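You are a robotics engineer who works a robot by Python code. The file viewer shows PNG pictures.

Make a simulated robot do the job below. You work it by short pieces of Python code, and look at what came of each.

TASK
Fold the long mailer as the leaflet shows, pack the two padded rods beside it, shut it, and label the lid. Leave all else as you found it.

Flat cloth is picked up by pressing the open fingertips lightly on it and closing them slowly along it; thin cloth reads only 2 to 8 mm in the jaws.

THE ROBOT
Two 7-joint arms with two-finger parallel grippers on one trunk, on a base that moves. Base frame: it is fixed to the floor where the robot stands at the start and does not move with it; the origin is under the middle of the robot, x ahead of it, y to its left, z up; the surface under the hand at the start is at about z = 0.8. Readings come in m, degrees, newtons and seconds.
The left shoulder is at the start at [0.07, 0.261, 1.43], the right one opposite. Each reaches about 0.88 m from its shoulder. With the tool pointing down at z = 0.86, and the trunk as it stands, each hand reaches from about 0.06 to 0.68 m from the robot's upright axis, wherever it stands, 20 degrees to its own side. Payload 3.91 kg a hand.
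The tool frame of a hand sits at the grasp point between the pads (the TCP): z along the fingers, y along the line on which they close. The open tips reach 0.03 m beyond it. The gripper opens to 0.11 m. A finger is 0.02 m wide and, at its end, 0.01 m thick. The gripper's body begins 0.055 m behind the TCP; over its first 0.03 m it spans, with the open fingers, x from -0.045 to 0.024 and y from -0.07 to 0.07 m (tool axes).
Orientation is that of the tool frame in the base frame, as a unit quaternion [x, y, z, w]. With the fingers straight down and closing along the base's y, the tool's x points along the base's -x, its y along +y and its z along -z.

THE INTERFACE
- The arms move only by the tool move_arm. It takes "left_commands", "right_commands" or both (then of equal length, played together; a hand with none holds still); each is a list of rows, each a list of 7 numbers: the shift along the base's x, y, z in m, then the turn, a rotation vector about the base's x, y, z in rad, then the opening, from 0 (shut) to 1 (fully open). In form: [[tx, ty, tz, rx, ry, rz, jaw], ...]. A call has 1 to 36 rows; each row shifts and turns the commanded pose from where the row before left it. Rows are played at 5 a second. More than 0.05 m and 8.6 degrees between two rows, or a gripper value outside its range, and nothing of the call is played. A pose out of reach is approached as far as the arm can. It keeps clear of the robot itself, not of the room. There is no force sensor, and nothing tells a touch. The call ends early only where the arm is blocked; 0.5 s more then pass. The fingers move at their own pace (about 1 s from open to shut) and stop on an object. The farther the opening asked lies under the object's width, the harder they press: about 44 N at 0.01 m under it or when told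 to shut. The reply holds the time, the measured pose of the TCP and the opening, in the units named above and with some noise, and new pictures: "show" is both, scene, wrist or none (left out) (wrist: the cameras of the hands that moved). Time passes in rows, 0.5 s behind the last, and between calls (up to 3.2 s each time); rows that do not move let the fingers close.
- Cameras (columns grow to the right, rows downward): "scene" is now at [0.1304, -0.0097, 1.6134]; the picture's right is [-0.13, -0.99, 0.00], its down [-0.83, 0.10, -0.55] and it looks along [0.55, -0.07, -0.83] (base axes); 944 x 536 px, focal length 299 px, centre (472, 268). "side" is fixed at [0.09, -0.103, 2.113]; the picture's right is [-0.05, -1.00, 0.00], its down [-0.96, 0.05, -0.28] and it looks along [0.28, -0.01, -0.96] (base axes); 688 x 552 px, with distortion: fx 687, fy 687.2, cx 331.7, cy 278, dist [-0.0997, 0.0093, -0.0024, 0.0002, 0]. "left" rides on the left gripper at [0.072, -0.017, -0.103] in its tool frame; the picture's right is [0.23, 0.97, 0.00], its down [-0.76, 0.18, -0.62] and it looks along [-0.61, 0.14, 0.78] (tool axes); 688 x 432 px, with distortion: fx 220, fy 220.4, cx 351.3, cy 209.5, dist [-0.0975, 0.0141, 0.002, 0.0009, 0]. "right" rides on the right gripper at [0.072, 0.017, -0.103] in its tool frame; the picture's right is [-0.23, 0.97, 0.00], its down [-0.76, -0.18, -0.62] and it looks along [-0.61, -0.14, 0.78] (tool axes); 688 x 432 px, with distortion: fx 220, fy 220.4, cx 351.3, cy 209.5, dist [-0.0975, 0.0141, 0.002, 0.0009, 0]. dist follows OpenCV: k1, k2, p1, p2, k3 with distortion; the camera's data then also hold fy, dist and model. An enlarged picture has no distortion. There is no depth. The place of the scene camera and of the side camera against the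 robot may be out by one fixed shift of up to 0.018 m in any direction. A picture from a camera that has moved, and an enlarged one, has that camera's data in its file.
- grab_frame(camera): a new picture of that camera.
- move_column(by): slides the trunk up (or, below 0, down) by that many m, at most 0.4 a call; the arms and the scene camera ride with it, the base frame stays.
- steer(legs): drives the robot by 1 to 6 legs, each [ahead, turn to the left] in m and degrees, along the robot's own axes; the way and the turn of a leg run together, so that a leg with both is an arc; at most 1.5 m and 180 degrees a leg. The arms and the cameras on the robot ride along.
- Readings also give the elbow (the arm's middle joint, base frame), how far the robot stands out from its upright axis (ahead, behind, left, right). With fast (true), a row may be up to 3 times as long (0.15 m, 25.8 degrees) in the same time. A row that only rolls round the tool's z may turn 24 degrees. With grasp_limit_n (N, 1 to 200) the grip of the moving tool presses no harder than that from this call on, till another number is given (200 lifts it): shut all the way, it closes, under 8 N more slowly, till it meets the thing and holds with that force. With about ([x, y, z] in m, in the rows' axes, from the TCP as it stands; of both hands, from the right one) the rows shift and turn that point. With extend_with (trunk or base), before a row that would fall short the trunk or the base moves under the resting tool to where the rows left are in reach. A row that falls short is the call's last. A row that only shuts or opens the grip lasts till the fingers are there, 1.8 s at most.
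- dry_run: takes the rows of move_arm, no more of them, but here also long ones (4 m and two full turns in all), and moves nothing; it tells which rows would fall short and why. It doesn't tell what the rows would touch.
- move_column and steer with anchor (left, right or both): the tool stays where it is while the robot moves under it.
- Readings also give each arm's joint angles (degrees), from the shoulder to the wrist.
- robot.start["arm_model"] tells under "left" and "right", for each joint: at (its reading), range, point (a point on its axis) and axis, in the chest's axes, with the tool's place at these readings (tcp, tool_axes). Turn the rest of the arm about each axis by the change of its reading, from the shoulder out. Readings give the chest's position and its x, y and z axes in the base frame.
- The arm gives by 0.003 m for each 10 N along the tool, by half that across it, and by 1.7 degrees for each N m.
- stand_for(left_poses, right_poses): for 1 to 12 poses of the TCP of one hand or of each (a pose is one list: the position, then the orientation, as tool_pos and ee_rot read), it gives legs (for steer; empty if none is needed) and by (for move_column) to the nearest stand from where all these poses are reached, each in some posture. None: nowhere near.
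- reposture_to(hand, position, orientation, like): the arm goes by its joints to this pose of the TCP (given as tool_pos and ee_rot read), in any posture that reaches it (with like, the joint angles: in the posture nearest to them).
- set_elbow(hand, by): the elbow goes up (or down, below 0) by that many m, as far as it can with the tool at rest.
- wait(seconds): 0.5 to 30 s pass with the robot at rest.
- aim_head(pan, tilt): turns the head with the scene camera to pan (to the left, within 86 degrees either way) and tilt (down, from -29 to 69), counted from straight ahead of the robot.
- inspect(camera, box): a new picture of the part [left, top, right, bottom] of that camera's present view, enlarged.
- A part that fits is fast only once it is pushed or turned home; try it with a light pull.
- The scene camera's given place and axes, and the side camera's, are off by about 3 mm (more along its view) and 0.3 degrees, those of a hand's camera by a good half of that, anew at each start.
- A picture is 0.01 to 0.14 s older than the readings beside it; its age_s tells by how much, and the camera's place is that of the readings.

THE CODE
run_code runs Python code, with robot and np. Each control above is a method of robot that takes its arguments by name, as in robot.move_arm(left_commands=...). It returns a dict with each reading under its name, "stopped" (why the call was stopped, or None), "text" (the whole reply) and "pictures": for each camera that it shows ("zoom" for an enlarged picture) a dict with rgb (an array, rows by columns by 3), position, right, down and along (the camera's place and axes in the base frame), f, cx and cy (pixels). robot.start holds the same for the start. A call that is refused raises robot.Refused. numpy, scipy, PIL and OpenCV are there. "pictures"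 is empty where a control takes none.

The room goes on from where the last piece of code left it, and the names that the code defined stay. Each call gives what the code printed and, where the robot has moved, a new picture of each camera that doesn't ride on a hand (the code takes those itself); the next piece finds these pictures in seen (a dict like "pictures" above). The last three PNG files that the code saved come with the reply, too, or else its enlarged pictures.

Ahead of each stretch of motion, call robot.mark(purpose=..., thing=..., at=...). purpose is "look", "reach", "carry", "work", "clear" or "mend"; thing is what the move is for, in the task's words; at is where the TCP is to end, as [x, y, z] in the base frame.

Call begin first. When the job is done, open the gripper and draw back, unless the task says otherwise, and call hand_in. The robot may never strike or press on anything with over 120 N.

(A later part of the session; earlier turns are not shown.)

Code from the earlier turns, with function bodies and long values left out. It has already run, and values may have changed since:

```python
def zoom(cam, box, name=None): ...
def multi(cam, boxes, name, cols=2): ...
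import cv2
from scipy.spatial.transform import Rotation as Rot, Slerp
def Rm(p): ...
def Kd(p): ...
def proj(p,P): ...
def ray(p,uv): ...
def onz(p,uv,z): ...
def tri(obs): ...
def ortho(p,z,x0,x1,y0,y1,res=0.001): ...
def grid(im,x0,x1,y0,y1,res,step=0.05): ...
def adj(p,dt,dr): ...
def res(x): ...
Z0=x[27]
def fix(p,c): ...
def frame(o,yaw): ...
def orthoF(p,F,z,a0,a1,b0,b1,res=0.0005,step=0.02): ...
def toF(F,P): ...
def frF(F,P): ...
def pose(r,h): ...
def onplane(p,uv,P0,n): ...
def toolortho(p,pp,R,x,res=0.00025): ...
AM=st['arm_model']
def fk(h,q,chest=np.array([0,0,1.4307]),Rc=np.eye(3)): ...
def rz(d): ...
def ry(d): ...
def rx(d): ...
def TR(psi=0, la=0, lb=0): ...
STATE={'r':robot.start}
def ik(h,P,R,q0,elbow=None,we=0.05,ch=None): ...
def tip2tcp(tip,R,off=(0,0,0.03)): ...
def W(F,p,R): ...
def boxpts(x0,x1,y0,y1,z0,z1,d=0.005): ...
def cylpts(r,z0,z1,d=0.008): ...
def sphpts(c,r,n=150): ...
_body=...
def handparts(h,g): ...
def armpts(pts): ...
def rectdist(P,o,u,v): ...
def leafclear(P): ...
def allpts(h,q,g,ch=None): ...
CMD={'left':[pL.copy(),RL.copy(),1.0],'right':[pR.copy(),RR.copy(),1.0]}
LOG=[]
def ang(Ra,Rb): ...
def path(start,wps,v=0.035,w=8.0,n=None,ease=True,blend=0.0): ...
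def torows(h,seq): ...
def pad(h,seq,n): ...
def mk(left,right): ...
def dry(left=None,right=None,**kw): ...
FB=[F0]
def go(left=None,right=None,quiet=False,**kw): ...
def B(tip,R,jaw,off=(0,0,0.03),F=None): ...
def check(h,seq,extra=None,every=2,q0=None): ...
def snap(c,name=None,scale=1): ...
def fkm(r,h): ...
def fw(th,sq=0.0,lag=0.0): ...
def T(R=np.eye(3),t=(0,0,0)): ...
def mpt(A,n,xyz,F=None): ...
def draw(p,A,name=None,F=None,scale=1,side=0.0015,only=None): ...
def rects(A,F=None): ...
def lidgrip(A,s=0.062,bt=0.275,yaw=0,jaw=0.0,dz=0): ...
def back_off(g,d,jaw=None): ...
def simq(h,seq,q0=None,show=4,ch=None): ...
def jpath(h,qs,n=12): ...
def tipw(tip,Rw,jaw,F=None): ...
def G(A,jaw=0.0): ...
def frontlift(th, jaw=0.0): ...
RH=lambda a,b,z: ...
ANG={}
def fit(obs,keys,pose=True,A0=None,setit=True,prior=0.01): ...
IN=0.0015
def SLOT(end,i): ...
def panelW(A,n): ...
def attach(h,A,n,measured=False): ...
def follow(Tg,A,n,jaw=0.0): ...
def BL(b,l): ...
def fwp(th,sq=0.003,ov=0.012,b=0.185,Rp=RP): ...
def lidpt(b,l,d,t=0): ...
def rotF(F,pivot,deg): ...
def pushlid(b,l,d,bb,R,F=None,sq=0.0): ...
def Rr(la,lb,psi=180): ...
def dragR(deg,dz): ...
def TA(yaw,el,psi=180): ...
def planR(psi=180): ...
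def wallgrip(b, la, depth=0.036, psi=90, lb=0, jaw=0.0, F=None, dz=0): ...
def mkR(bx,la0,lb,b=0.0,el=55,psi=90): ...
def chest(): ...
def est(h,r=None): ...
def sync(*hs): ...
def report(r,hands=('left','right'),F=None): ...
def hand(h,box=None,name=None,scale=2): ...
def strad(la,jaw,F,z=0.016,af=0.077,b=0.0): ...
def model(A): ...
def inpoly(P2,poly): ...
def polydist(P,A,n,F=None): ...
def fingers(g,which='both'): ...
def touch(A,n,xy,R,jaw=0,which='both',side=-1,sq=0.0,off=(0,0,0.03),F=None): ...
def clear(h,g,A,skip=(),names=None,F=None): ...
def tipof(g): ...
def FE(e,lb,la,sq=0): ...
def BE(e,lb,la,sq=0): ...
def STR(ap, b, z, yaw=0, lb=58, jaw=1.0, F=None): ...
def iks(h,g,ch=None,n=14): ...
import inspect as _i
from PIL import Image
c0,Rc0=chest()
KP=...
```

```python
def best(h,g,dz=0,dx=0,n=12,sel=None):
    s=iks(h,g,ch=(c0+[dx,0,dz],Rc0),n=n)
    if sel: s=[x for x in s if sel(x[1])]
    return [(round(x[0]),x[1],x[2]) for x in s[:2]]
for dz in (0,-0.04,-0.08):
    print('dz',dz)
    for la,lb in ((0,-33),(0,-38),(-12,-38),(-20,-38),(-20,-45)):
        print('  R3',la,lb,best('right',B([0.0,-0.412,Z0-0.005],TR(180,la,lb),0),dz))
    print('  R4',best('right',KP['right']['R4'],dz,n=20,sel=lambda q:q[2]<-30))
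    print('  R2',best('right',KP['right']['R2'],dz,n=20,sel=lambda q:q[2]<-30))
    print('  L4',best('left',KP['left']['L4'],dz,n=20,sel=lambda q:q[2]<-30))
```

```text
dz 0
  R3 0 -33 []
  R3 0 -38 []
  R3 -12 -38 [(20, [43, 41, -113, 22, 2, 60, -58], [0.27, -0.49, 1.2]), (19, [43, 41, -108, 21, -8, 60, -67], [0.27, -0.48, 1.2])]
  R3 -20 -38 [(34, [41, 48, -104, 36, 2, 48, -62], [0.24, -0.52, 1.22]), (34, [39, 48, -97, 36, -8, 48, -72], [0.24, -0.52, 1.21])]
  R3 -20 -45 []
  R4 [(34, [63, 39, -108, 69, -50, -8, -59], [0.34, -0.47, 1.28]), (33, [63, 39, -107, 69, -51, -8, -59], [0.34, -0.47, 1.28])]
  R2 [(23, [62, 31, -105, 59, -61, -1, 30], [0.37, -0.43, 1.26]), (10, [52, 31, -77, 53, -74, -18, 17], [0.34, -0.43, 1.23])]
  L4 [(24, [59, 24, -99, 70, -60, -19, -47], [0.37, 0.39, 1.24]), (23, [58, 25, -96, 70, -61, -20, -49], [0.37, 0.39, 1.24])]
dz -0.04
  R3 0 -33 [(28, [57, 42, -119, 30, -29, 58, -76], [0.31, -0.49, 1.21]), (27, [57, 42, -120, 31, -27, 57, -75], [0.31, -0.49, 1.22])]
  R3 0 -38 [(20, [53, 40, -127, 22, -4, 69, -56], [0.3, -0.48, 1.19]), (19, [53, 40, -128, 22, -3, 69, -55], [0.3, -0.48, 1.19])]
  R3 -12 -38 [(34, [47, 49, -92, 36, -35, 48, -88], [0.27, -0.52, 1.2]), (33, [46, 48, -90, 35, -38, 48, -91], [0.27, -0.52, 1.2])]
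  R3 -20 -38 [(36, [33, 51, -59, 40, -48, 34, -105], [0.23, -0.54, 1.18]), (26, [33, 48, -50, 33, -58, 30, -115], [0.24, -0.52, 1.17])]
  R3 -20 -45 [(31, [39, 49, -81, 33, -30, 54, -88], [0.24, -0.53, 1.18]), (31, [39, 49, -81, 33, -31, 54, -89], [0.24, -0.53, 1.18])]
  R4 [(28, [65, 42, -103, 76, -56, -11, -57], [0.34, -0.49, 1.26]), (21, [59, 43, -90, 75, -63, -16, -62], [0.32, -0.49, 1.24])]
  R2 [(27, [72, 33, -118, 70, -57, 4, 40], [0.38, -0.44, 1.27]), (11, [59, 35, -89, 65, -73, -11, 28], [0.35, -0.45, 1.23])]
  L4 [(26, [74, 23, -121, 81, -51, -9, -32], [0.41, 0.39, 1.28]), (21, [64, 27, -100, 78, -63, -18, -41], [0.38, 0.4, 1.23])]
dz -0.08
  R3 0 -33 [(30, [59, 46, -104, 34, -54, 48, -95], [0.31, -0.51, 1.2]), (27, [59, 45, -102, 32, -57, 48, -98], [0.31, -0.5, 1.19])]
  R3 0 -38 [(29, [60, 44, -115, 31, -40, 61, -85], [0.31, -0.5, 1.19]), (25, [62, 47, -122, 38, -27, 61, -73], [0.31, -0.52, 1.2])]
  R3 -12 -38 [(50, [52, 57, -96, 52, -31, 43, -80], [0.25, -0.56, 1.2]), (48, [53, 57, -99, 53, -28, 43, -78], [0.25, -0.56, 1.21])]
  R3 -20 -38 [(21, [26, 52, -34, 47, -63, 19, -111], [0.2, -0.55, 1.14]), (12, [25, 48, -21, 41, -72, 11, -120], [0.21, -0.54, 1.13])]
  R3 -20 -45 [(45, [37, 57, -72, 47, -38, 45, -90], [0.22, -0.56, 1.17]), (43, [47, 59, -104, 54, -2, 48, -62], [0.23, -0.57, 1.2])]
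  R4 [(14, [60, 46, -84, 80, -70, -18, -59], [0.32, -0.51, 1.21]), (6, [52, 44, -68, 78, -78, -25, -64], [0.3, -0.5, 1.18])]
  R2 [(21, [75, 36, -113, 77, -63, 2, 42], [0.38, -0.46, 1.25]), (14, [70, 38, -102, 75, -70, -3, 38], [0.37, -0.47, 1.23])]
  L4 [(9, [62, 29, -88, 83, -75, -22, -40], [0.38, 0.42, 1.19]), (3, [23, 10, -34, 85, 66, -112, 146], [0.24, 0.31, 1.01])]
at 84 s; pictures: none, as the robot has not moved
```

```python
def STW(w,h,b,yaw=6,gap=0.0,lb=58,jaw=1.0,roll=None):
    # back pad tip on the back wall's outer face (wall angle w), h up along the wall
    t=np.radians(w); u=np.array([-np.cos(t),0,np.sin(t)]); n=np.array([-np.sin(t),0,-np.cos(t)])
    tip=np.array([-0.053,b,Z0-0.0015])+u*h+n*(0.0015+gap)
    R=ry((w-90) if roll is None else roll)@rz(yaw)@TR(90,0,lb); s=-np.sign(R[0,1])
    return B(tip,R,jaw,(0,s*0.055,0.03))
A=dict(ANG,front=92.5)
for w,h,b,yaw,gap in ((65.7,0.064,0.36,6,0.012),(65.7,0.064,0.287,6,0.008),(75,0.064,0.287,6,0),(85,0.064,0.287,6,0),(92,0.064,0.287,6,0),(92,0.045,0.287,3,0),(91,0.028,0.286,0,0),(90,0.012,0.277,0,0.0005)):
    g=STW(w,h,b,yaw,gap,roll=min(w-90,0)); Aw=dict(A,back=w)
    print(w,h,b,clear('left',g,Aw), '|', clear('left',g,Aw,skip=('back','lid','sfL')))
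g0=STW(65.7,0.064,0.38,6,0.015)
print(best('left',g0,-0.05,n=20,sel=lambda q:q[6]<0))
print(best('left',STW(65.7,0.064,0.287,6,0.008),-0.05,n=20,sel=lambda q:q[6]<0))
print(best('left',STW(90,0.012,0.277,0,0.0005),-0.05,n=20,sel=lambda q:q[6]<0))
```

```text
65.7 0.064 0.36 f+/sfL 27 f+/table 42 f+/back 53 body/table 54 | f+/table 42 body/table 54 f+/beL 54 f+/owL 55
65.7 0.064 0.287 body/sfL 6 f+/lid 8 f+/back 9 f+/sfL 9 | body/sfL 6 f+/beL 14 f-/feL 44 f+/table 44
75 0.064 0.287 f+/lid 0 f+/sfL 1 f+/back 2 body/sfL 5 | body/sfL 5 f+/beL 10 f-/front 30 f-/feL 31
85 0.064 0.287 f+/lid 0 f+/sfL 1 f+/back 2 body/sfL 5 | body/sfL 5 f+/beL 10 f-/front 11 f-/feL 13
92 0.064 0.287 f+/lid 0 f+/sfL 1 f+/back 2 body/sfL 5 | body/sfL 5 f-/front 5 f-/feL 6 f+/beL 10
92 0.045 0.287 f+/back -0 f+/lid 0 f+/beL 1 f+/sfL 1 | f+/beL 1 f-/front 4 f-/feL 4 body/sfL 4
91 0.028 0.286 f+/back -0 f+/beL 0 f-/front 2 f-/feL 3 | f+/beL 0 f-/front 2 f-/feL 3 body/sfL 6
90 0.012 0.277 f+/back 0 f+/beL 1 f-/front 1 f-/feL 1 | f+/beL 1 f-/front 1 f-/feL 1 f+/base 3
[(13, [49, 61, -111, 84, 12, 36, -159], [0.22, 0.58, 1.24]), (5, [38, 62, -90, 84, -3, 36, -167], [0.19, 0.58, 1.22])]
[(1, [29, 56, -74, 92, -13, 21, -171], [0.19, 0.56, 1.18]), (1, [29, 56, -74, 92, -13, 21, -171], [0.19, 0.56, 1.18])]
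[(16, [48, 38, -93, 61, -27, 41, -156], [0.3, 0.47, 1.17]), (3, [43, 37, -77, 56, -44, 38, -169], [0.29, 0.46, 1.15])]
at 84 s; pictures: none, as the robot has not moved
```

```python
def STX(w,h=0.064,b=0.287,gap=0.0):
    k=max(0,90-w); g=STW(w,h,b,6+k/3,0,roll=-k/2)
    Aw=dict(ANG,back=w); M=panelW(Aw,'lid'); n=-M[:3,2]
    pts=fingers(0.11,'+')@g[1].T+g[0]; need=(0.0015-(pts-M[:3,3])@n).max()
    return (g[0]+n*(need+gap),g[1],1.0)
for w,b,gap in ((65.7,0.37,0.015),(65.7,0.287,0.008),(70,0.287,0),(78,0.287,0),(85,0.287,0),(92,0.287,0)):
    g=STX(w,0.064,b,gap); Aw=dict(A,back=w)
    print(w,b,clear('left',g,Aw), '|', clear('left',g,Aw,skip=('back','lid','sfL')))
chL=(c0+[0,0,-0.05],Rc0)
for g in (STX(65.7,0.064,0.37,0.015),STX(65.7,0.064,0.287,0.008),STX(92),STW(90,0.012,0.277,0,0.0005)):
    for ez in (1.19,1.23,1.26):
        q,e,er,pts=ik('left',g[0],g[1],[49,55,-105,80,0,36,-150],elbow=ez,we=1,ch=chL); print(q.round(0),round(e,4),round(er,1),pts[3].round(2),end=' ; ')
    print()
```

```text
65.7 0.37 f+/sfL 36 f+/table 42 body/table 53 f+/owL 60 | f+/table 42 body/table 53 f+/owL 60 f+/iwL 61
65.7 0.287 body/sfL 6 f+/lid 8 f+/sfL 10 f+/back 13 | body/sfL 6 f+/beL 18 f-/feL 22 f-/front 34
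70 0.287 f+/lid -0 f+/sfL 2 body/sfL 4 f+/back 5 | body/sfL 4 f+/beL 12 f-/feL 20 f-/front 25
78 0.287 f+/lid -0 f+/sfL 2 f+/back 4 body/sfL 4 | body/sfL 4 f+/beL 11 f-/front 14 f-/feL 14
85 0.287 f+/lid -0 f+/sfL 2 f+/back 2 body/sfL 5 | body/sfL 5 f-/front 6 f-/feL 8 f+/beL 10
92 0.287 f+/lid -0 f+/sfL 1 f+/back 1 body/sfL 5 | body/sfL 5 f-/front 5 f-/feL 7 f+/beL 10
[  24.   60.  -66.   84.  -20.   32. -162.] 0.0 0.0 [0.17 0.57 1.19] ; [  47.   61. -107.   84.    9.   33. -146.] 0.0 0.0 [0.22 0.58 1.23] ; [  64.   53. -146.   81.   40.   28. -129.] 0.0001 0.0 [0.28 0.55 1.25] ; 
[  36.   56.  -86.   91.   -5.   20. -153.] 0.0 0.0 [0.21 0.56 1.19] ; [  57.   53. -125.   91.   21.   19. -140.] 0.0 0.0 [0.27 0.55 1.23] ; [  66.   46. -146.   89.   37.   16. -132.] 0.0001 0.0 [0.31 0.52 1.25] ; 
[  46.   48.  -84.   76.  -29.   32. -151.] 0.0 0.0 [0.27 0.52 1.19] ; [  60.   47. -115.   78.   -2.   35. -134.] 0.0 0.0 [0.31 0.52 1.23] ; [  71.   39. -146.   76.   29.   32. -115.] 0.0 0.0 [0.35 0.49 1.26] ; 
[  55.   38. -115.   63.   -2.   43. -138.] 0.0 0.0 [0.32 0.47 1.19] ; [  62.   32. -142.   60.   31.   41. -115.] 0.0003 0.1 [0.35 0.45 1.2 ] ; [  62.   32. -143.   60.   31.   40. -114.] 0.0007 0.2 [0.35 0.45 1.2 ] ;
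at 84 s; pictures: none, as the robot has not moved
```

```python
before={h:est(h) for h in ('left','right')}
robot.mark(purpose='work',thing='long walls of the mailer',at=CMD['right'][0].round(3).tolist())
r=robot.move_column(by=-0.05,anchor='both'); STATE['r']=r; LOG.append(r); report(r)
r=robot.set_elbow(hand='right',by=0.12); STATE['r']=r; LOG.append(r); report(r); print(r['text'])
```

```text
left tip [-0.0423  0.3287  0.0243] give mm [ 0.4  1.2 -1.9] rot [-0.   0.1 -0. ] w 0.0 q [37, 44, -61, 71, -61, 14, 99] elb [0.26 0.5  1.17]
right tip [0.0537 0.026  0.0178] give mm [1.6 0.9 2.6] rot [-0.   0.3 -0.1] w 0.0019 q [30, -12, -15, 57, -18, -94, -53] elb [ 0.28 -0.17  1.08]
t 85.0 chest [-0.0002, -0.0006, 1.3892] stopped None
left tip [-0.0417  0.33    0.0231] give mm [ 1.   2.4 -3.1] rot [ 0.   0.2 -0.1] w 0.0 q [37, 44, -61, 72, -61, 14, 100] elb [0.26 0.5  1.16]
right tip [0.054  0.0278 0.0174] give mm [1.9 2.4 2.2] rot [ 0.5  0.3 -0.2] w 0.0019 q [58, -6, -72, 31, -75, -30, 28] elb [ 0.39 -0.19  1.19]
t 87.3 chest [0.0002, 0.0021, 1.3849] stopped None
t: 87.3
left_tool_pos: [0.4444, 0.2743, 0.8556]
left_ee_rot: [0.012, 0.93, -0.366, -0.034]
left_gripper_width: 0.0
left_joint angles: [37.1, 43.9, -61.2, 71.8, -61.3, 13.9, 99.8]
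left_elbow: [0.2588, 0.5043, 1.1618]
right_tool_pos: [0.54, -0.0492, 0.8583]
right_ee_rot: [-0.706, 0.707, 0.036, -0.03]
right_gripper_width: 0.0019
right_joint angles: [58.1, -5.6, -71.8, 30.9, -75.1, -29.8, 28.2]
right_elbow: [0.3912, -0.1913, 1.1949]
trunk travel left (down, up): [-0.896, 0.044]
robot x, y, heading: [0.0022, 0.0034, -0.1]
stands out: [0.641, 0.284, 0.581, 0.323]
chest position: [0.0002, 0.0021, 1.3849]
chest axes: [[1.0, 0.0001, 0.0005], [-0.0001, 1.0, -0.0005], [-0.0005, 0.0005, 1.0]]
head pan, tilt: [-7.2, 56.3]
at 87 s; pictures: scene, side
```

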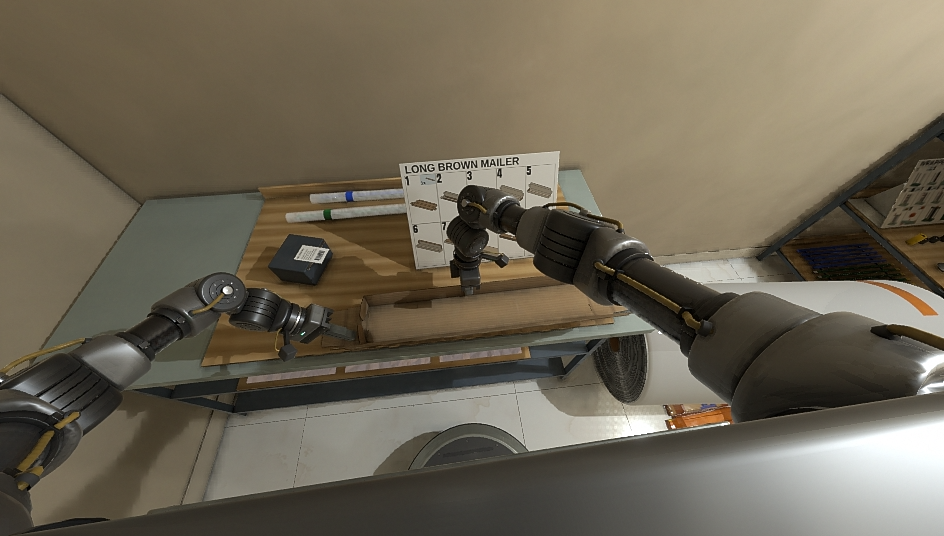

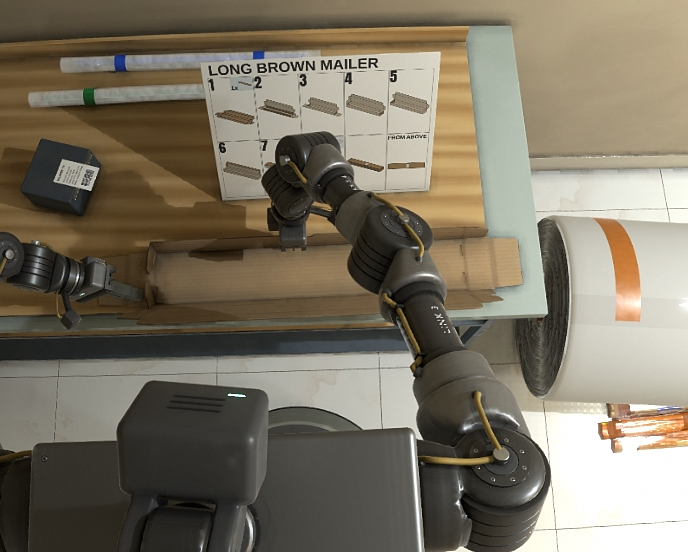

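```python
def about(g,pt,Q):
    # rotate world pose g about box-frame point pt by box-frame rotation Q
    F=FB[0]; Qw=F[1]@Q@F[1].T; c=frF(F,pt); return (c+Qw@(g[0]-c),Qw@g[1],g[2])
gr=about(CMD['right'],[0.053,0,Z0-0.0015],ry(-7.5)); gr2=(gr[0]+[0,0,-0.006],gr[1],0)
sr=path(CMD['right'],[gr,gr2],v=0.003,w=2.5,n=7)
gl1=back_off(CMD['left'],0.05,0.1); gl2=B([-0.04,0.41,Z0+0.125],TR(0,0,50),1.0)
sl=path(CMD['left'],[gl1,gl2],v=0.03,n=7,blend=0.5)
print(check('left',sl)); print(check('right',sr)); dry(sl,sr)
gpre=STX(65.7,0.075,0.39,0.02); q,e,er,pts=ik('left',gpre[0],gpre[1],[49,55,-105,80,0,36,-150],elbow=1.22,we=1); qpre=q; print(q.round(0),pts[3])
q1=simq('left',sl,show=20)
for s in np.linspace(0,1,13):
    qq=q1+(qpre-q1)*s; P,p,R,pts=allpts('left',qq,0.11); print(qq.round(0),(toF(FB[0],p+R@[0,0,.03])-[0,0,Z0]).round(3),clear('left',(p,R,1.0),ANG))
```

```text
left end q [ 37.  58. -54.  80. -65.  27. 101.] elbow [0.219 0.57  1.22 ]
  
[ 37.3267  58.0918 -54.0691  80.2448 -64.9951  26.8043 100.6044]
right end q [ 54.   1. -73.  50. -73. -38.  37.] elbow [ 0.381 -0.236  1.168]
  f+-z 0.009@6; f--z 0.009@6
[ 53.6777   1.192  -72.8841  50.0874 -72.5396 -38.2741  36.7112]
left n 7 max step 0.0232 2.3
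right n 7 max step 0.0026 2.3
every row is in reach
[  31.   64.  -81.   84.   -8.   35. -157.] [0.1764 0.5874 1.2201]
   0 [ 37.  45. -60.  74. -62.  14. 101.] 0.0 0.0 [0.25 0.51 1.17]
   6 [ 37.  58. -54.  80. -65.  27. 101.] 0.0 0.0 [0.22 0.57 1.22]
[ 37.  58. -54.  80. -65.  27. 101.] [-0.04   0.41   0.125] f-/sfL 77 f+/table 78 f+/iwL 83 f-/lid 99
[ 37.  59. -56.  81. -60.  27.  79.] [-0.037  0.408  0.117] f-/sfL 57 f+/table 71 f+/iwL 75 f-/lid 85
[ 36.  59. -59.  81. -56.  28.  58.] [-0.035  0.407  0.109] f-/sfL 43 f+/table 73 f+/iwL 74 f-/lid 82
[ 36.  59. -61.  81. -51.  29.  36.] [-0.034  0.405  0.102] f-/sfL 41 f+/iwL 80 f+/table 82 f-/lid 82
[ 35.  60. -63.  82. -46.  29.  15.] [-0.033  0.404  0.096] f-/sfL 50 f+/disp 84 f-/table 86 f+/iwL 92
[ 35.  60. -65.  82. -41.  30.  -7.] [-0.033  0.403  0.09 ] f-/table 61 f-/sfL 63 f-/iwL 69 f-/stL 83
[ 34.  61. -68.  82. -37.  31. -28.] [-0.034  0.403  0.085] f-/table 41 f-/iwL 47 f-/stL 74 f-/owL 79
[ 34.  61. -70.  82. -32.  31. -50.] [-0.036  0.402  0.081] f-/table 30 f-/iwL 33 f-/stL 70 f-/owL 75
[ 33.  62. -72.  83. -27.  32. -71.] [-0.038  0.402  0.077] f-/table 25 f-/iwL 30 f+/sfL 58 f-/stL 70
[ 33.  62. -74.  83. -22.  33. -92.] [-0.041  0.402  0.074] f-/table 27 f-/iwL 33 f+/sfL 33 body/table 59
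[  32.   63.  -77.   83.  -18.   34. -114.] [-0.044  0.402  0.072] f+/sfL 26 f-/table 37 f-/iwL 40 body/table 58
[  32.   63.  -79.   84.  -13.   34. -135.] [-0.048  0.403  0.07 ] f+/sfL 31 f-/iwL 54 f-/table 55 body/table 68
[  31.   64.  -81.   84.   -8.   35. -157.] [-0.053  0.403  0.069] f+/sfL 50 f+/table 50 body/table 62 f-/iwL 72
at 87 s; pictures: scene, side
```

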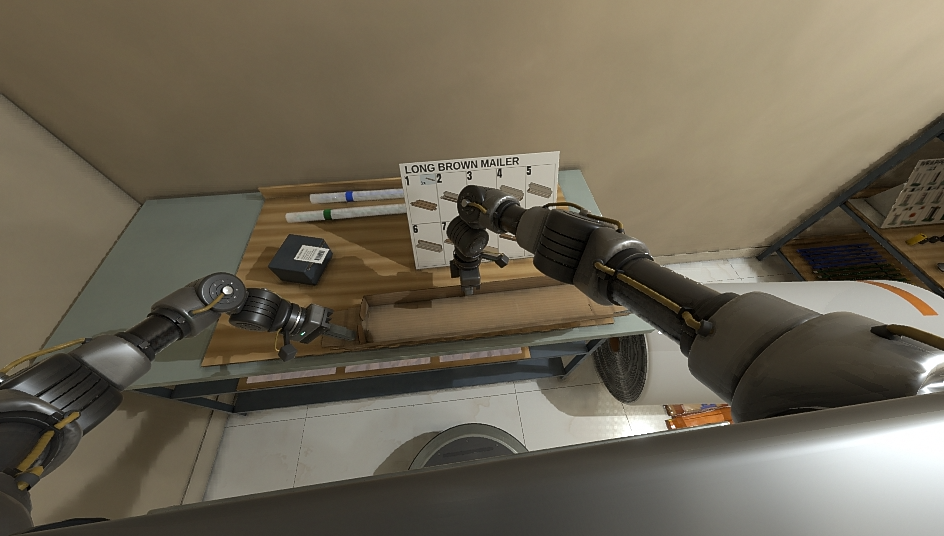

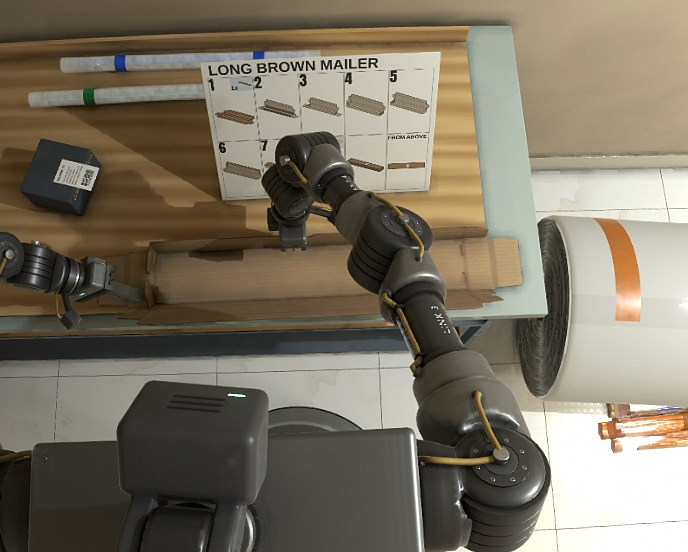

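```python
robot.mark(purpose='reach',thing='long walls of the mailer (left hand astride them)',at=gpre[0].round(3).tolist())
gl2=B([-0.04,0.41,Z0+0.115],TR(0,0,50),1.0)
sl=path(CMD['left'],[gl1,gl2],v=0.03,n=7,blend=0.5)
r=go(sl,sr); ANG['front']=92.3
gpre=STX(65.7,0.09,0.39,0.02)
qpre,e,er,pts=ik('left',gpre[0],gpre[1],[52,60,-115,84,15,36,-140]); print(qpre.round(0),pts[3])
def repost(h,g,like):
    r=robot.reposture_to(hand=h,position=[float(x) for x in g[0]],orientation=[float(x) for x in Rot.from_matrix(g[1]).as_quat()],like=[float(x) for x in like])
    STATE['r']=r; LOG.append(r); CMD[h]=[g[0].copy(),g[1].copy(),CMD[h][2]]; report(r); return r
if not r['stopped']:
    r=repost('left',gpre,qpre)
hl=hand('left',None,'hl.png')
```

```text
left tip [-0.0377  0.412   0.113 ] give mm [ 2.1  2.1 -2.1] rot [-0.2 -0.3  0.1] w 0.1096 q [37, 57, -54, 77, -65, 27, 98] elb [0.22 0.56 1.21]
right tip [0.0522 0.0287 0.017 ] give mm [2.1 3.4 8.1] rot [ 0.2  0.  -0. ] w 0.0019 q [54, 1, -72, 50, -74, -38, 37] elb [ 0.38 -0.23  1.17]
t 89.2 chest [-0.0007, 0.0013, 1.3851] stopped None
[  53.   64. -117.   87.   15.   33. -144.] [0.2121 0.5899 1.2592]
left tip [-0.059   0.4037  0.0823] give mm [-0.1  0.3 -0.7] rot [0. 0. 0.] w 0.1096 q [51, 64, -114, 87, 13, 34, -145] elb [0.21 0.59 1.26]
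right tip [0.0516 0.0284 0.0169] give mm [1.6 3.1 7.9] rot [ 0.1  0.  -0. ] w 0.0019 q [54, 1, -73, 50, -73, -38, 37] elb [ 0.38 -0.23  1.18]
t 94.8 chest [-0.002, 0.0015, 1.3857] stopped None
at 95 s; pictures: scene, side, hl.png
```

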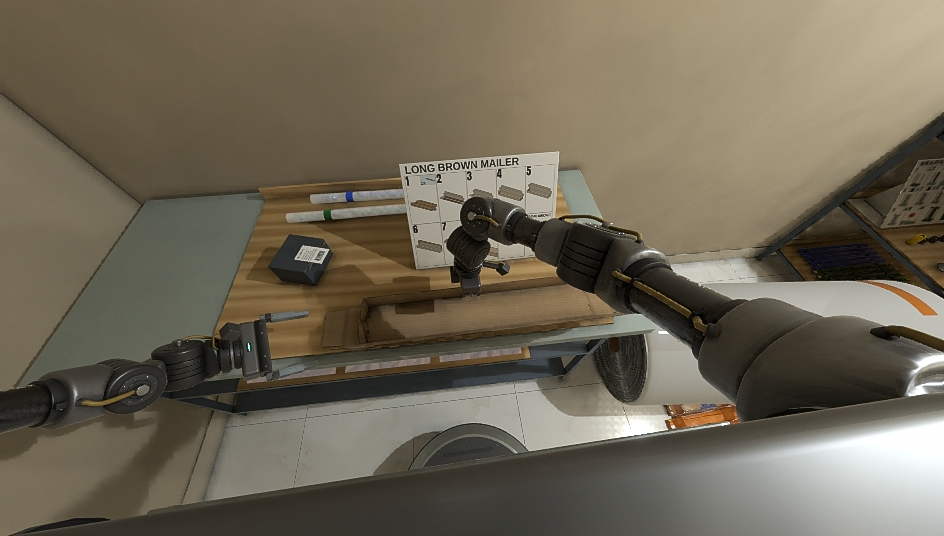

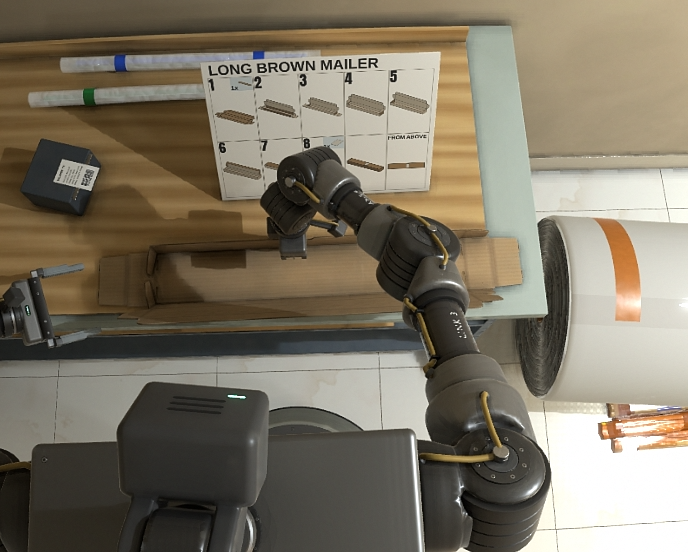

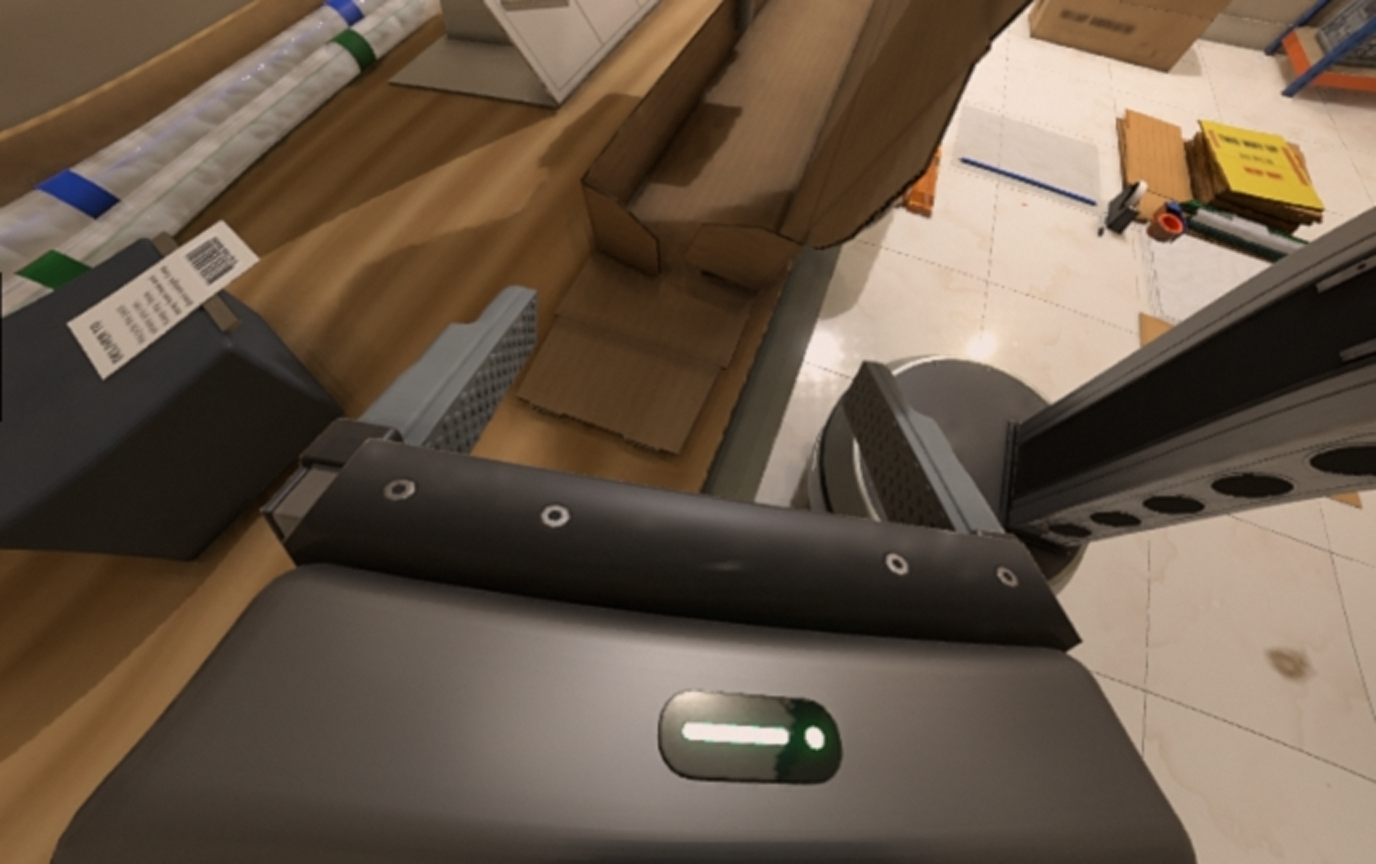

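```python
PIC={}
PIC['hlA']=hl
PIC['labA']=hand('left',[10,90,170,210],'labA.png')
PIC['rodA']=hand('left',[0,0,260,165],None)
e1=hand('left',[240,60,460,240],None); draw(e1,ANG,'e1.png')
z1=zoom('side',[90,215,200,335]); z1=fix(z1,'side') if False else z1
draw(z1,ANG,'z1.png')
```

```text
at 95 s; pictures: labA.png, e1.png, z1.png
```

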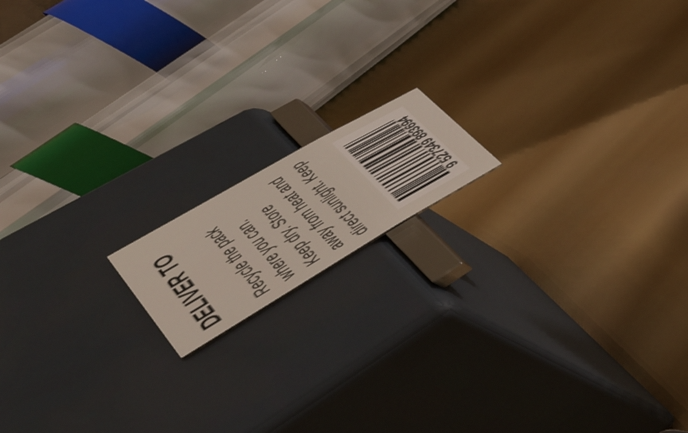

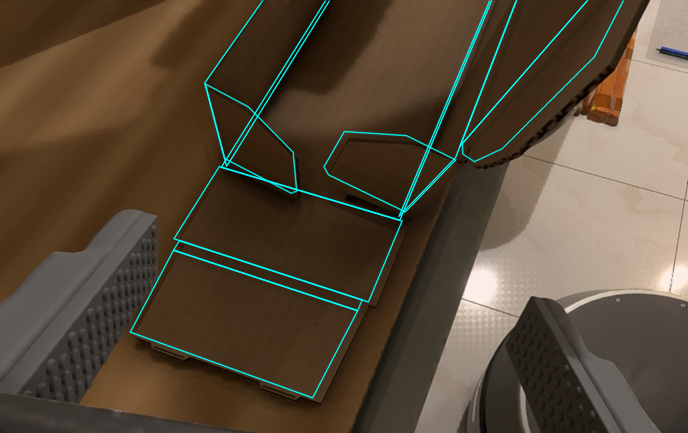

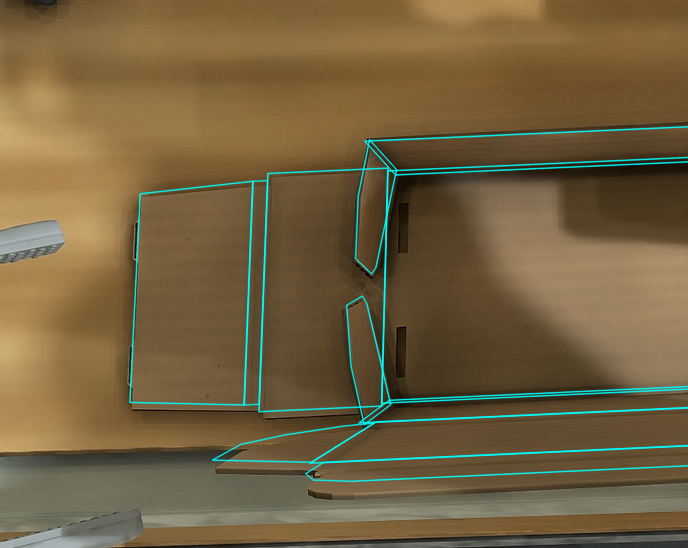

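```python
def bright(p,g=0.6):
    q=dict(p); im=p['rgb'].astype(float)/255; q['rgb']=np.clip(255*im**g*1.05,0,255).astype(np.uint8); return q
def Z(cam,box,name=None,over=False,g=0.65,scale=1.5,A=None,only=None):
    p=fix(zoom(cam,box),cam) if cam in('side','scene') else hand(cam,box)
    if name:
        if over: draw(bright(p,g),A or ANG,name,scale=scale,only=only)
        else: Image.fromarray(cv2.resize(bright(p,g)['rgb'],None,fx=scale,fy=scale,interpolation=cv2.INTER_CUBIC)).save(name)
    return p
z1=Z('side',[90,215,200,335],'z1.png',True); e1=Z('left',[240,60,460,240],'e1.png',True); z2=Z('side',[440,200,550,340],'z2.png',True)
```

```text
at 95 s; pictures: z1.png, e1.png, z2.png
```

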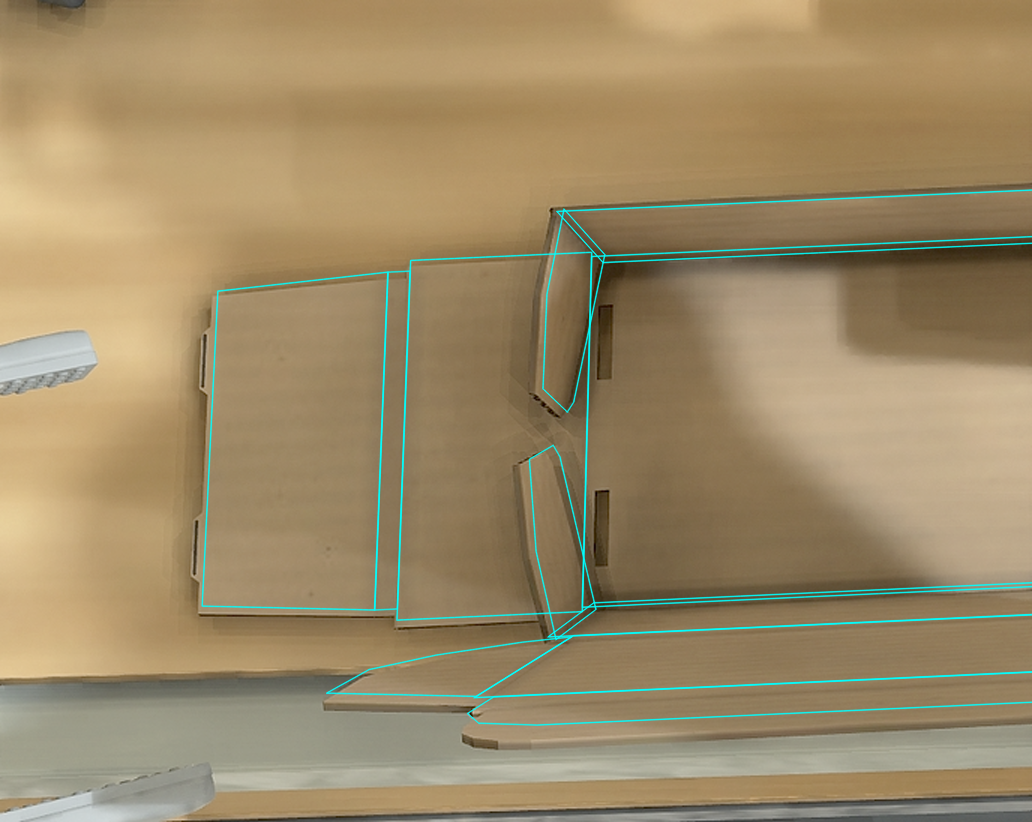

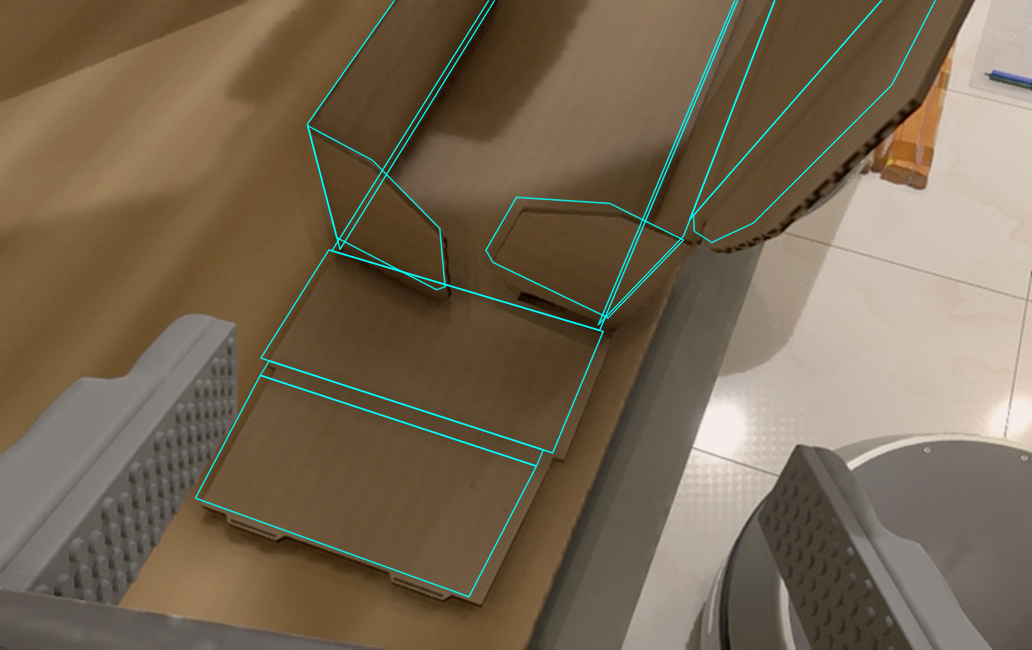

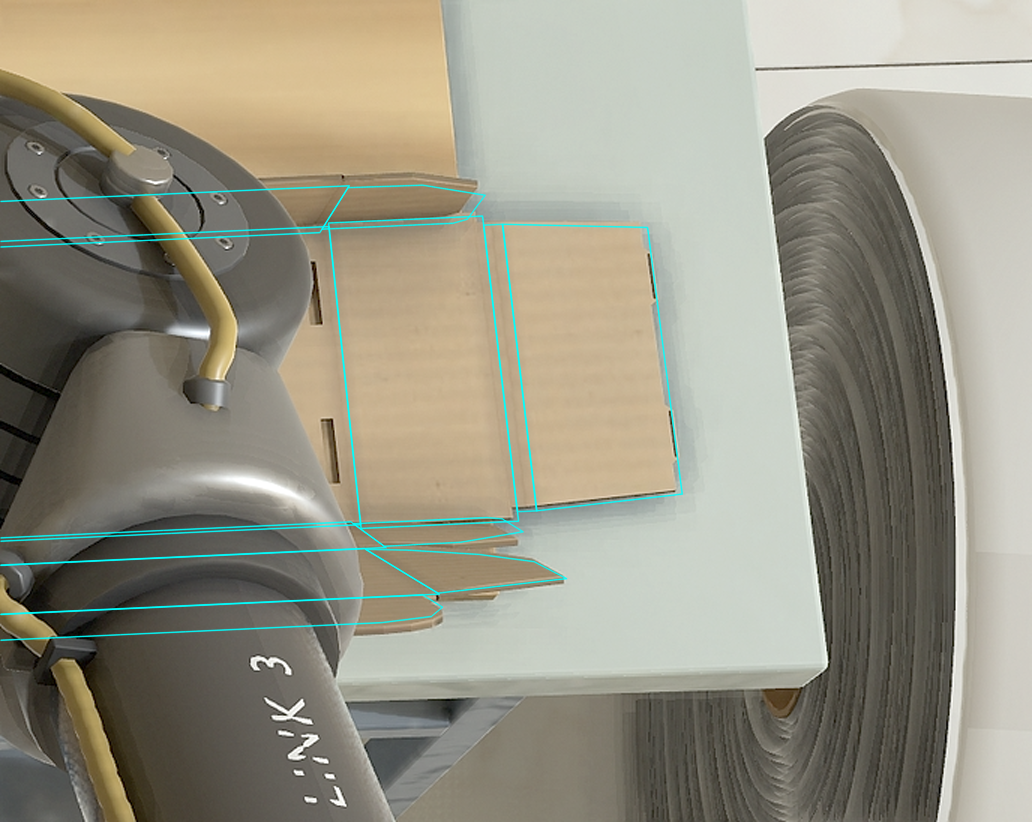

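```python
def S(u,v,s=1.5): return ((u+0.5)/s-0.5,(v+0.5)/s-0.5)
obs=[(z1,S(213,296),'iwL',(0.0475,0.0495,IN)),(z1,S(199,612),'iwL',(-0.0475,0.0495,IN)),(z1,S(395,626),'owL',(-0.0543,0.053,IN)),
(z1,S(606,305),*SLOT('L',0)),(z1,S(604,379),*SLOT('L',1)),(z1,S(602,490),*SLOT('L',2)),(z1,S(601,566),*SLOT('L',3)),
(z1,S(557,211),'front',(0.0525,0.305,IN)),(z1,S(325,702),'sfL',(-0.084,0.043,IN)),
(z2,S(313,262),*SLOT('R',0)),(z2,S(318,324),*SLOT('R',1)),(z2,S(327,419),*SLOT('R',2)),(z2,S(335,483),*SLOT('R',3)),(z2,S(645,223),'iwR',(0.0475,-0.0495,IN)),(z2,S(678,490),'iwR',(-0.0475,-0.0495,IN)),(z2,S(343,179),'front',(0.0525,-0.305,IN)),
(e1,S(202,503),'iwL',(0.0475,0.0495,IN)),(e1,S(479,600),'iwL',(-0.0475,0.0495,IN)),(e1,S(560,458),'owL',(-0.0543,0.053,IN)),(e1,S(692,242),'back',(-0.053,0.305,0)),(e1,S(916,104),'sfL',(-0.084,0.043,0)),(e1,S(309,124),'front',(0.0525,0.305,0))]
A_,F_=fit(obs,['front','back','lid']); print(F_)
```

```text
shift mm [-0.5  0.8] yaw 0.27 {'front': 91.3, 'back': 65.8, 'lid': 0.8} res mm [0.8 0.6 0.4 0.5 0.6 0.5 0.4 1.6 0.8 0.6 0.2 0.5 0.1 0.5 0.5 0.7 0.6 1.2 1.  0.3 1.1 1.6]
(array([ 0.483 , -0.0747,  0.    ]), array([[ 1.    , -0.0024,  0.    ],
       [ 0.0024,  1.    ,  0.    ],
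       [ 0.    ,  0.    ,  1.    ]]))
at 95 s; pictures: none, as the robot has not moved
```

```python
wp=[STX(65.8,0.068,0.34,0.013),STX(65.8,0.064,0.288,0.007)]
s1=path(CMD['left'],wp,v=0.025,n=6,blend=0.3)
s2=path(wp[-1],[STX(w,0.064,0.288) for w in (68,74,80,86,90,93)],v=0.006,w=4,n=9)
sl=s1+s2
check('left',sl); dry(sl)
robot.mark(purpose='work',thing='back wall of the mailer',at=sl[-1][0].round(3).tolist())
r=go(sl); 
A=dict(ANG,back=92)
z1=Z('side',[90,215,200,335],'z1.png',True,A=A); e1=Z('left',[180,40,500,240],'e1.png',True,A=A); z2=Z('side',[440,200,550,340],'z2.png',True,A=A)
```

```text
left end q [  59.   46. -114.   77.   -2.   35. -135.] elbow [0.304 0.516 1.231]
  
left n 15 max step 0.0234 2.5
every row is in reach
left tip [0.0016 0.2947 0.0628] give mm [-2.2  1.   0.3] rot [-0.1 -0.1  0. ] w 0.1096 q [58, 47, -113, 77, -3, 35, -136] elb [0.3  0.52 1.23]
right tip [0.0521 0.0276 0.0169] give mm [1.4 3.5 7.9] rot [ 0.1  0.  -0. ] w 0.0019 q [54, 1, -73, 50, -73, -38, 37] elb [ 0.38 -0.23  1.18]
t 98.3 chest [-0.0021, 0.0014, 1.3857] stopped None
at 98 s; pictures: scene, side, z1.png, e1.png, z2.png
```

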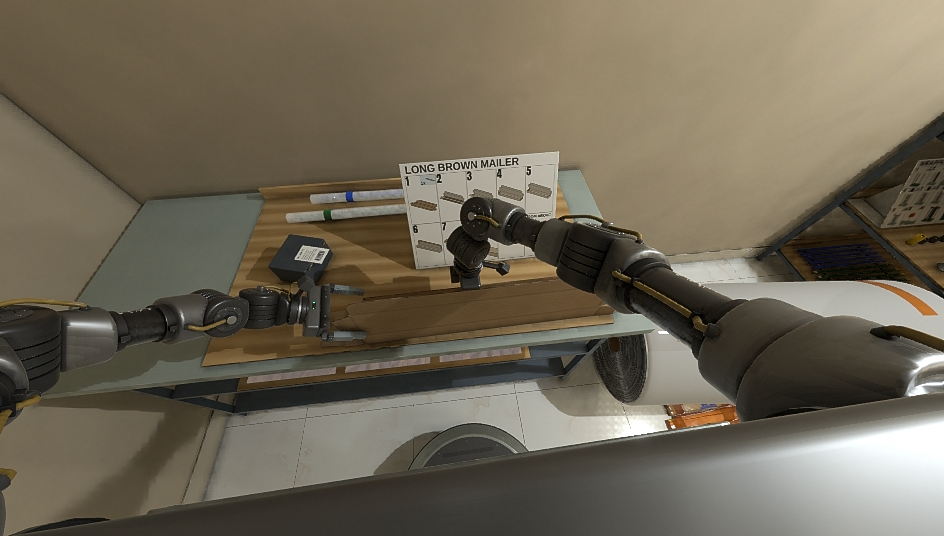

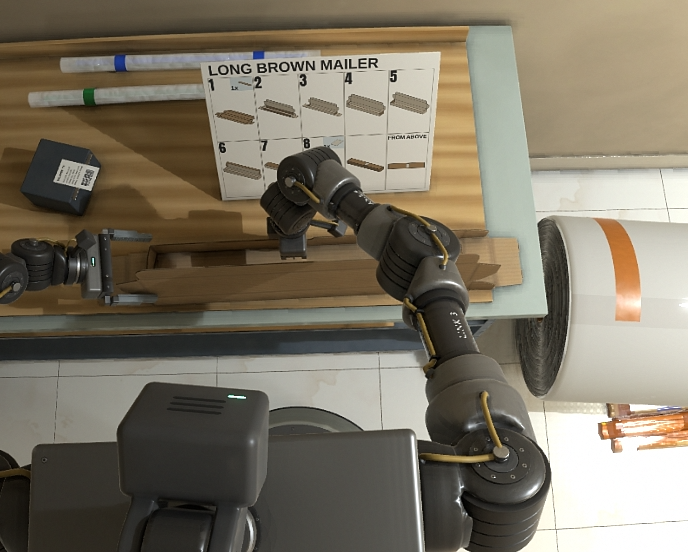

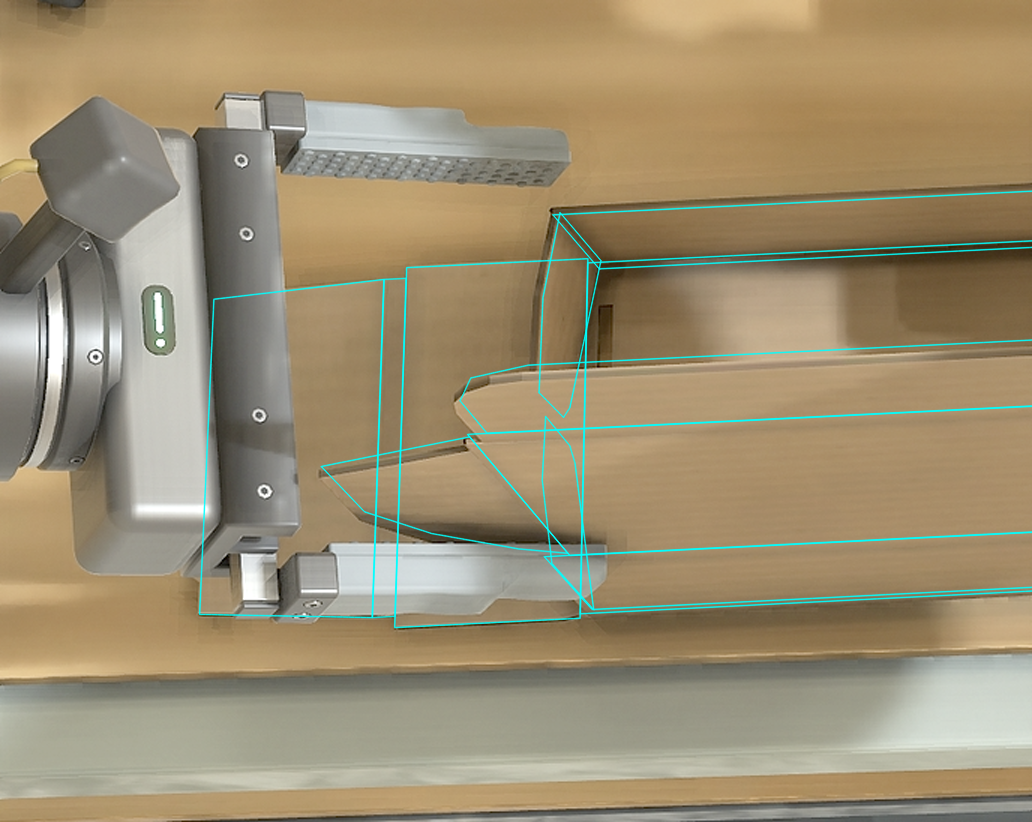

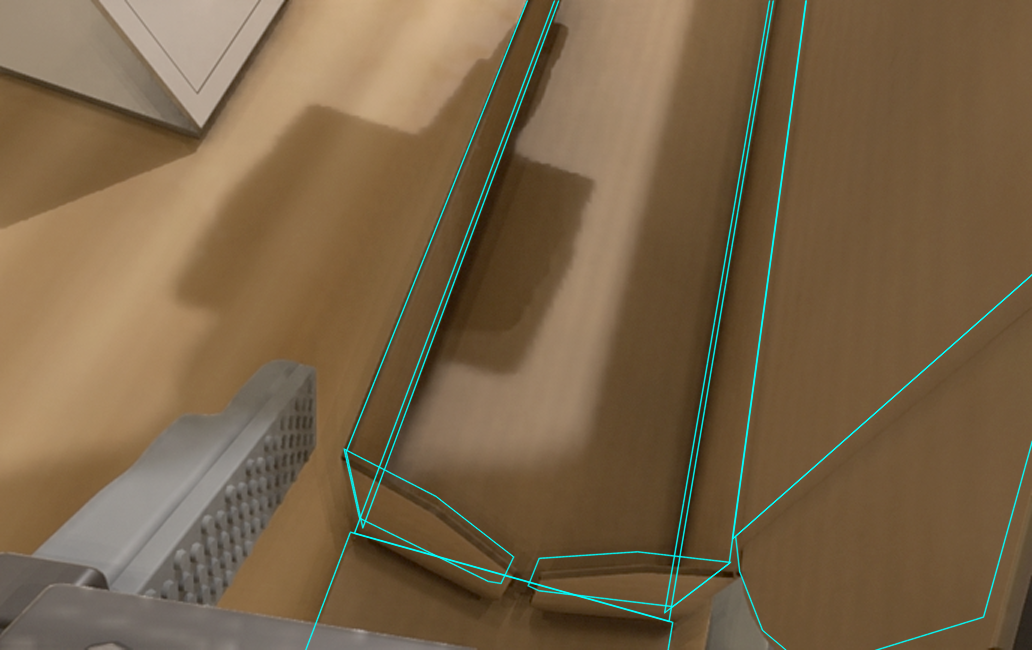

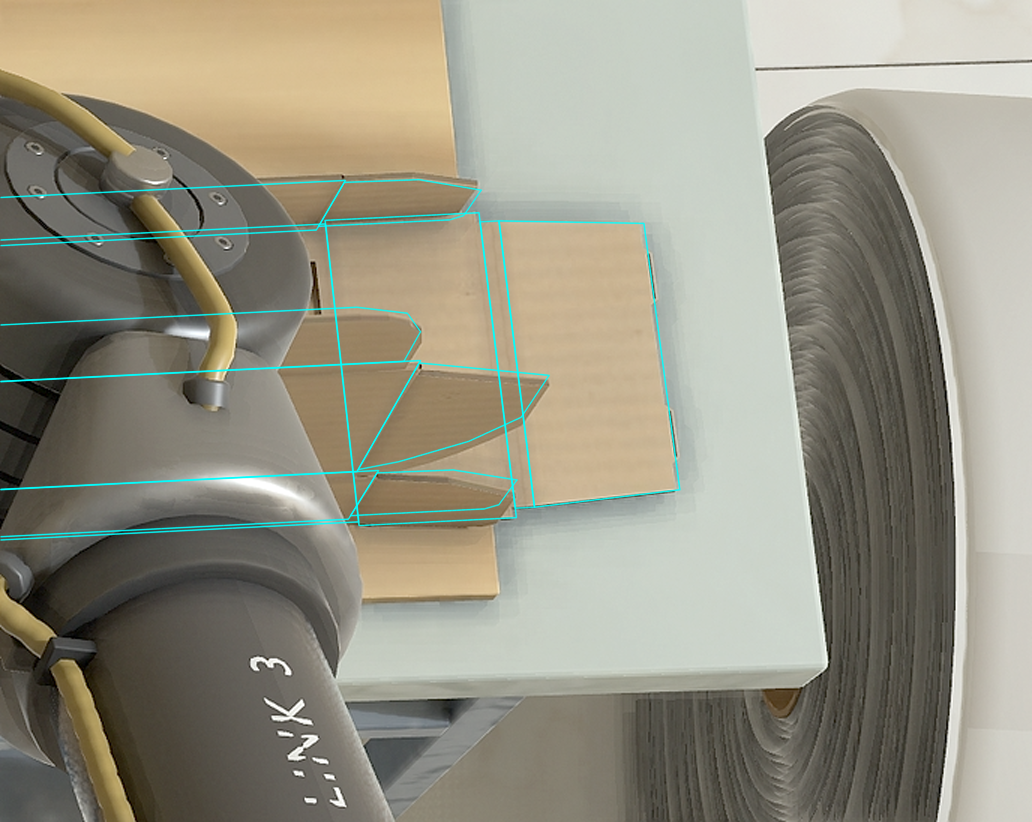

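```python
def STC(a,b,z,yaw=0,jaw=1.0,lb=58): return B([a,b,Z0+z],rz(yaw)@TR(90,0,lb),jaw)
ANG.update(back=90.5)
wp=[STC(0.0052,0.2925,0.060,4.5),STC(0.0052,0.2895,0.045,2.5),STC(0.0042,0.2865,0.027,0.5),STC(0.0028,0.278,0.0125,0),STC(0.002,0.2765,0.0105,0)]
for g in wp: print(clear('left',g,ANG,skip=('back','lid','sfL','beL')))
sl=path(CMD['left'],wp,v=0.008,w=2,blend=0.3)
check('left',sl); dry(sl)
robot.mark(purpose='reach',thing='both long walls of the mailer',at=sl[-1][0].round(3).tolist())
r=go(sl)
z1=Z('side',[90,215,200,335],'z1.png',True); e1=Z('left',[180,40,500,240],'e1.png',True); z2=Z('side',[440,200,550,340],'z2.png',True)
```

```text
body/sfL 5 f-/front 6 f-/feL 7 body/lid 48
body/sfL 4 f-/feL 6 f-/front 6 f+/base 37
body/sfL 5 f-/front 5 f-/feL 5 f+/base 19
f-/front 3 f-/feL 4 f+/base 4 body/sfL 5
f+/base 2 f-/front 3 f-/feL 3 f-/base 4
left end q [  54.   37. -115.   61.   -2.   44. -139.] elbow [0.32  0.467 1.19 ]
  f+-z 0.002@8; f--z 0.002@8; body-z 0.017@8
left n 9 max step 0.0078 1.2
every row is in reach
left tip [0.0001 0.2771 0.0109] give mm [-1.6  0.6  0.4] rot [-0.1  0.5 -0.4] w 0.1103 q [54, 37, -115, 61, -3, 45, -139] elb [0.32 0.46 1.19]
right tip [0.0515 0.0274 0.0169] give mm [0.9 3.2 7.9] rot [ 0.1  0.  -0.1] w 0.0019 q [54, 1, -73, 50, -73, -38, 37] elb [ 0.38 -0.23  1.18]
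t 100.6 chest [-0.0039, 0.0015, 1.3856] stopped None
at 101 s; pictures: scene, side, z1.png, e1.png, z2.png
```

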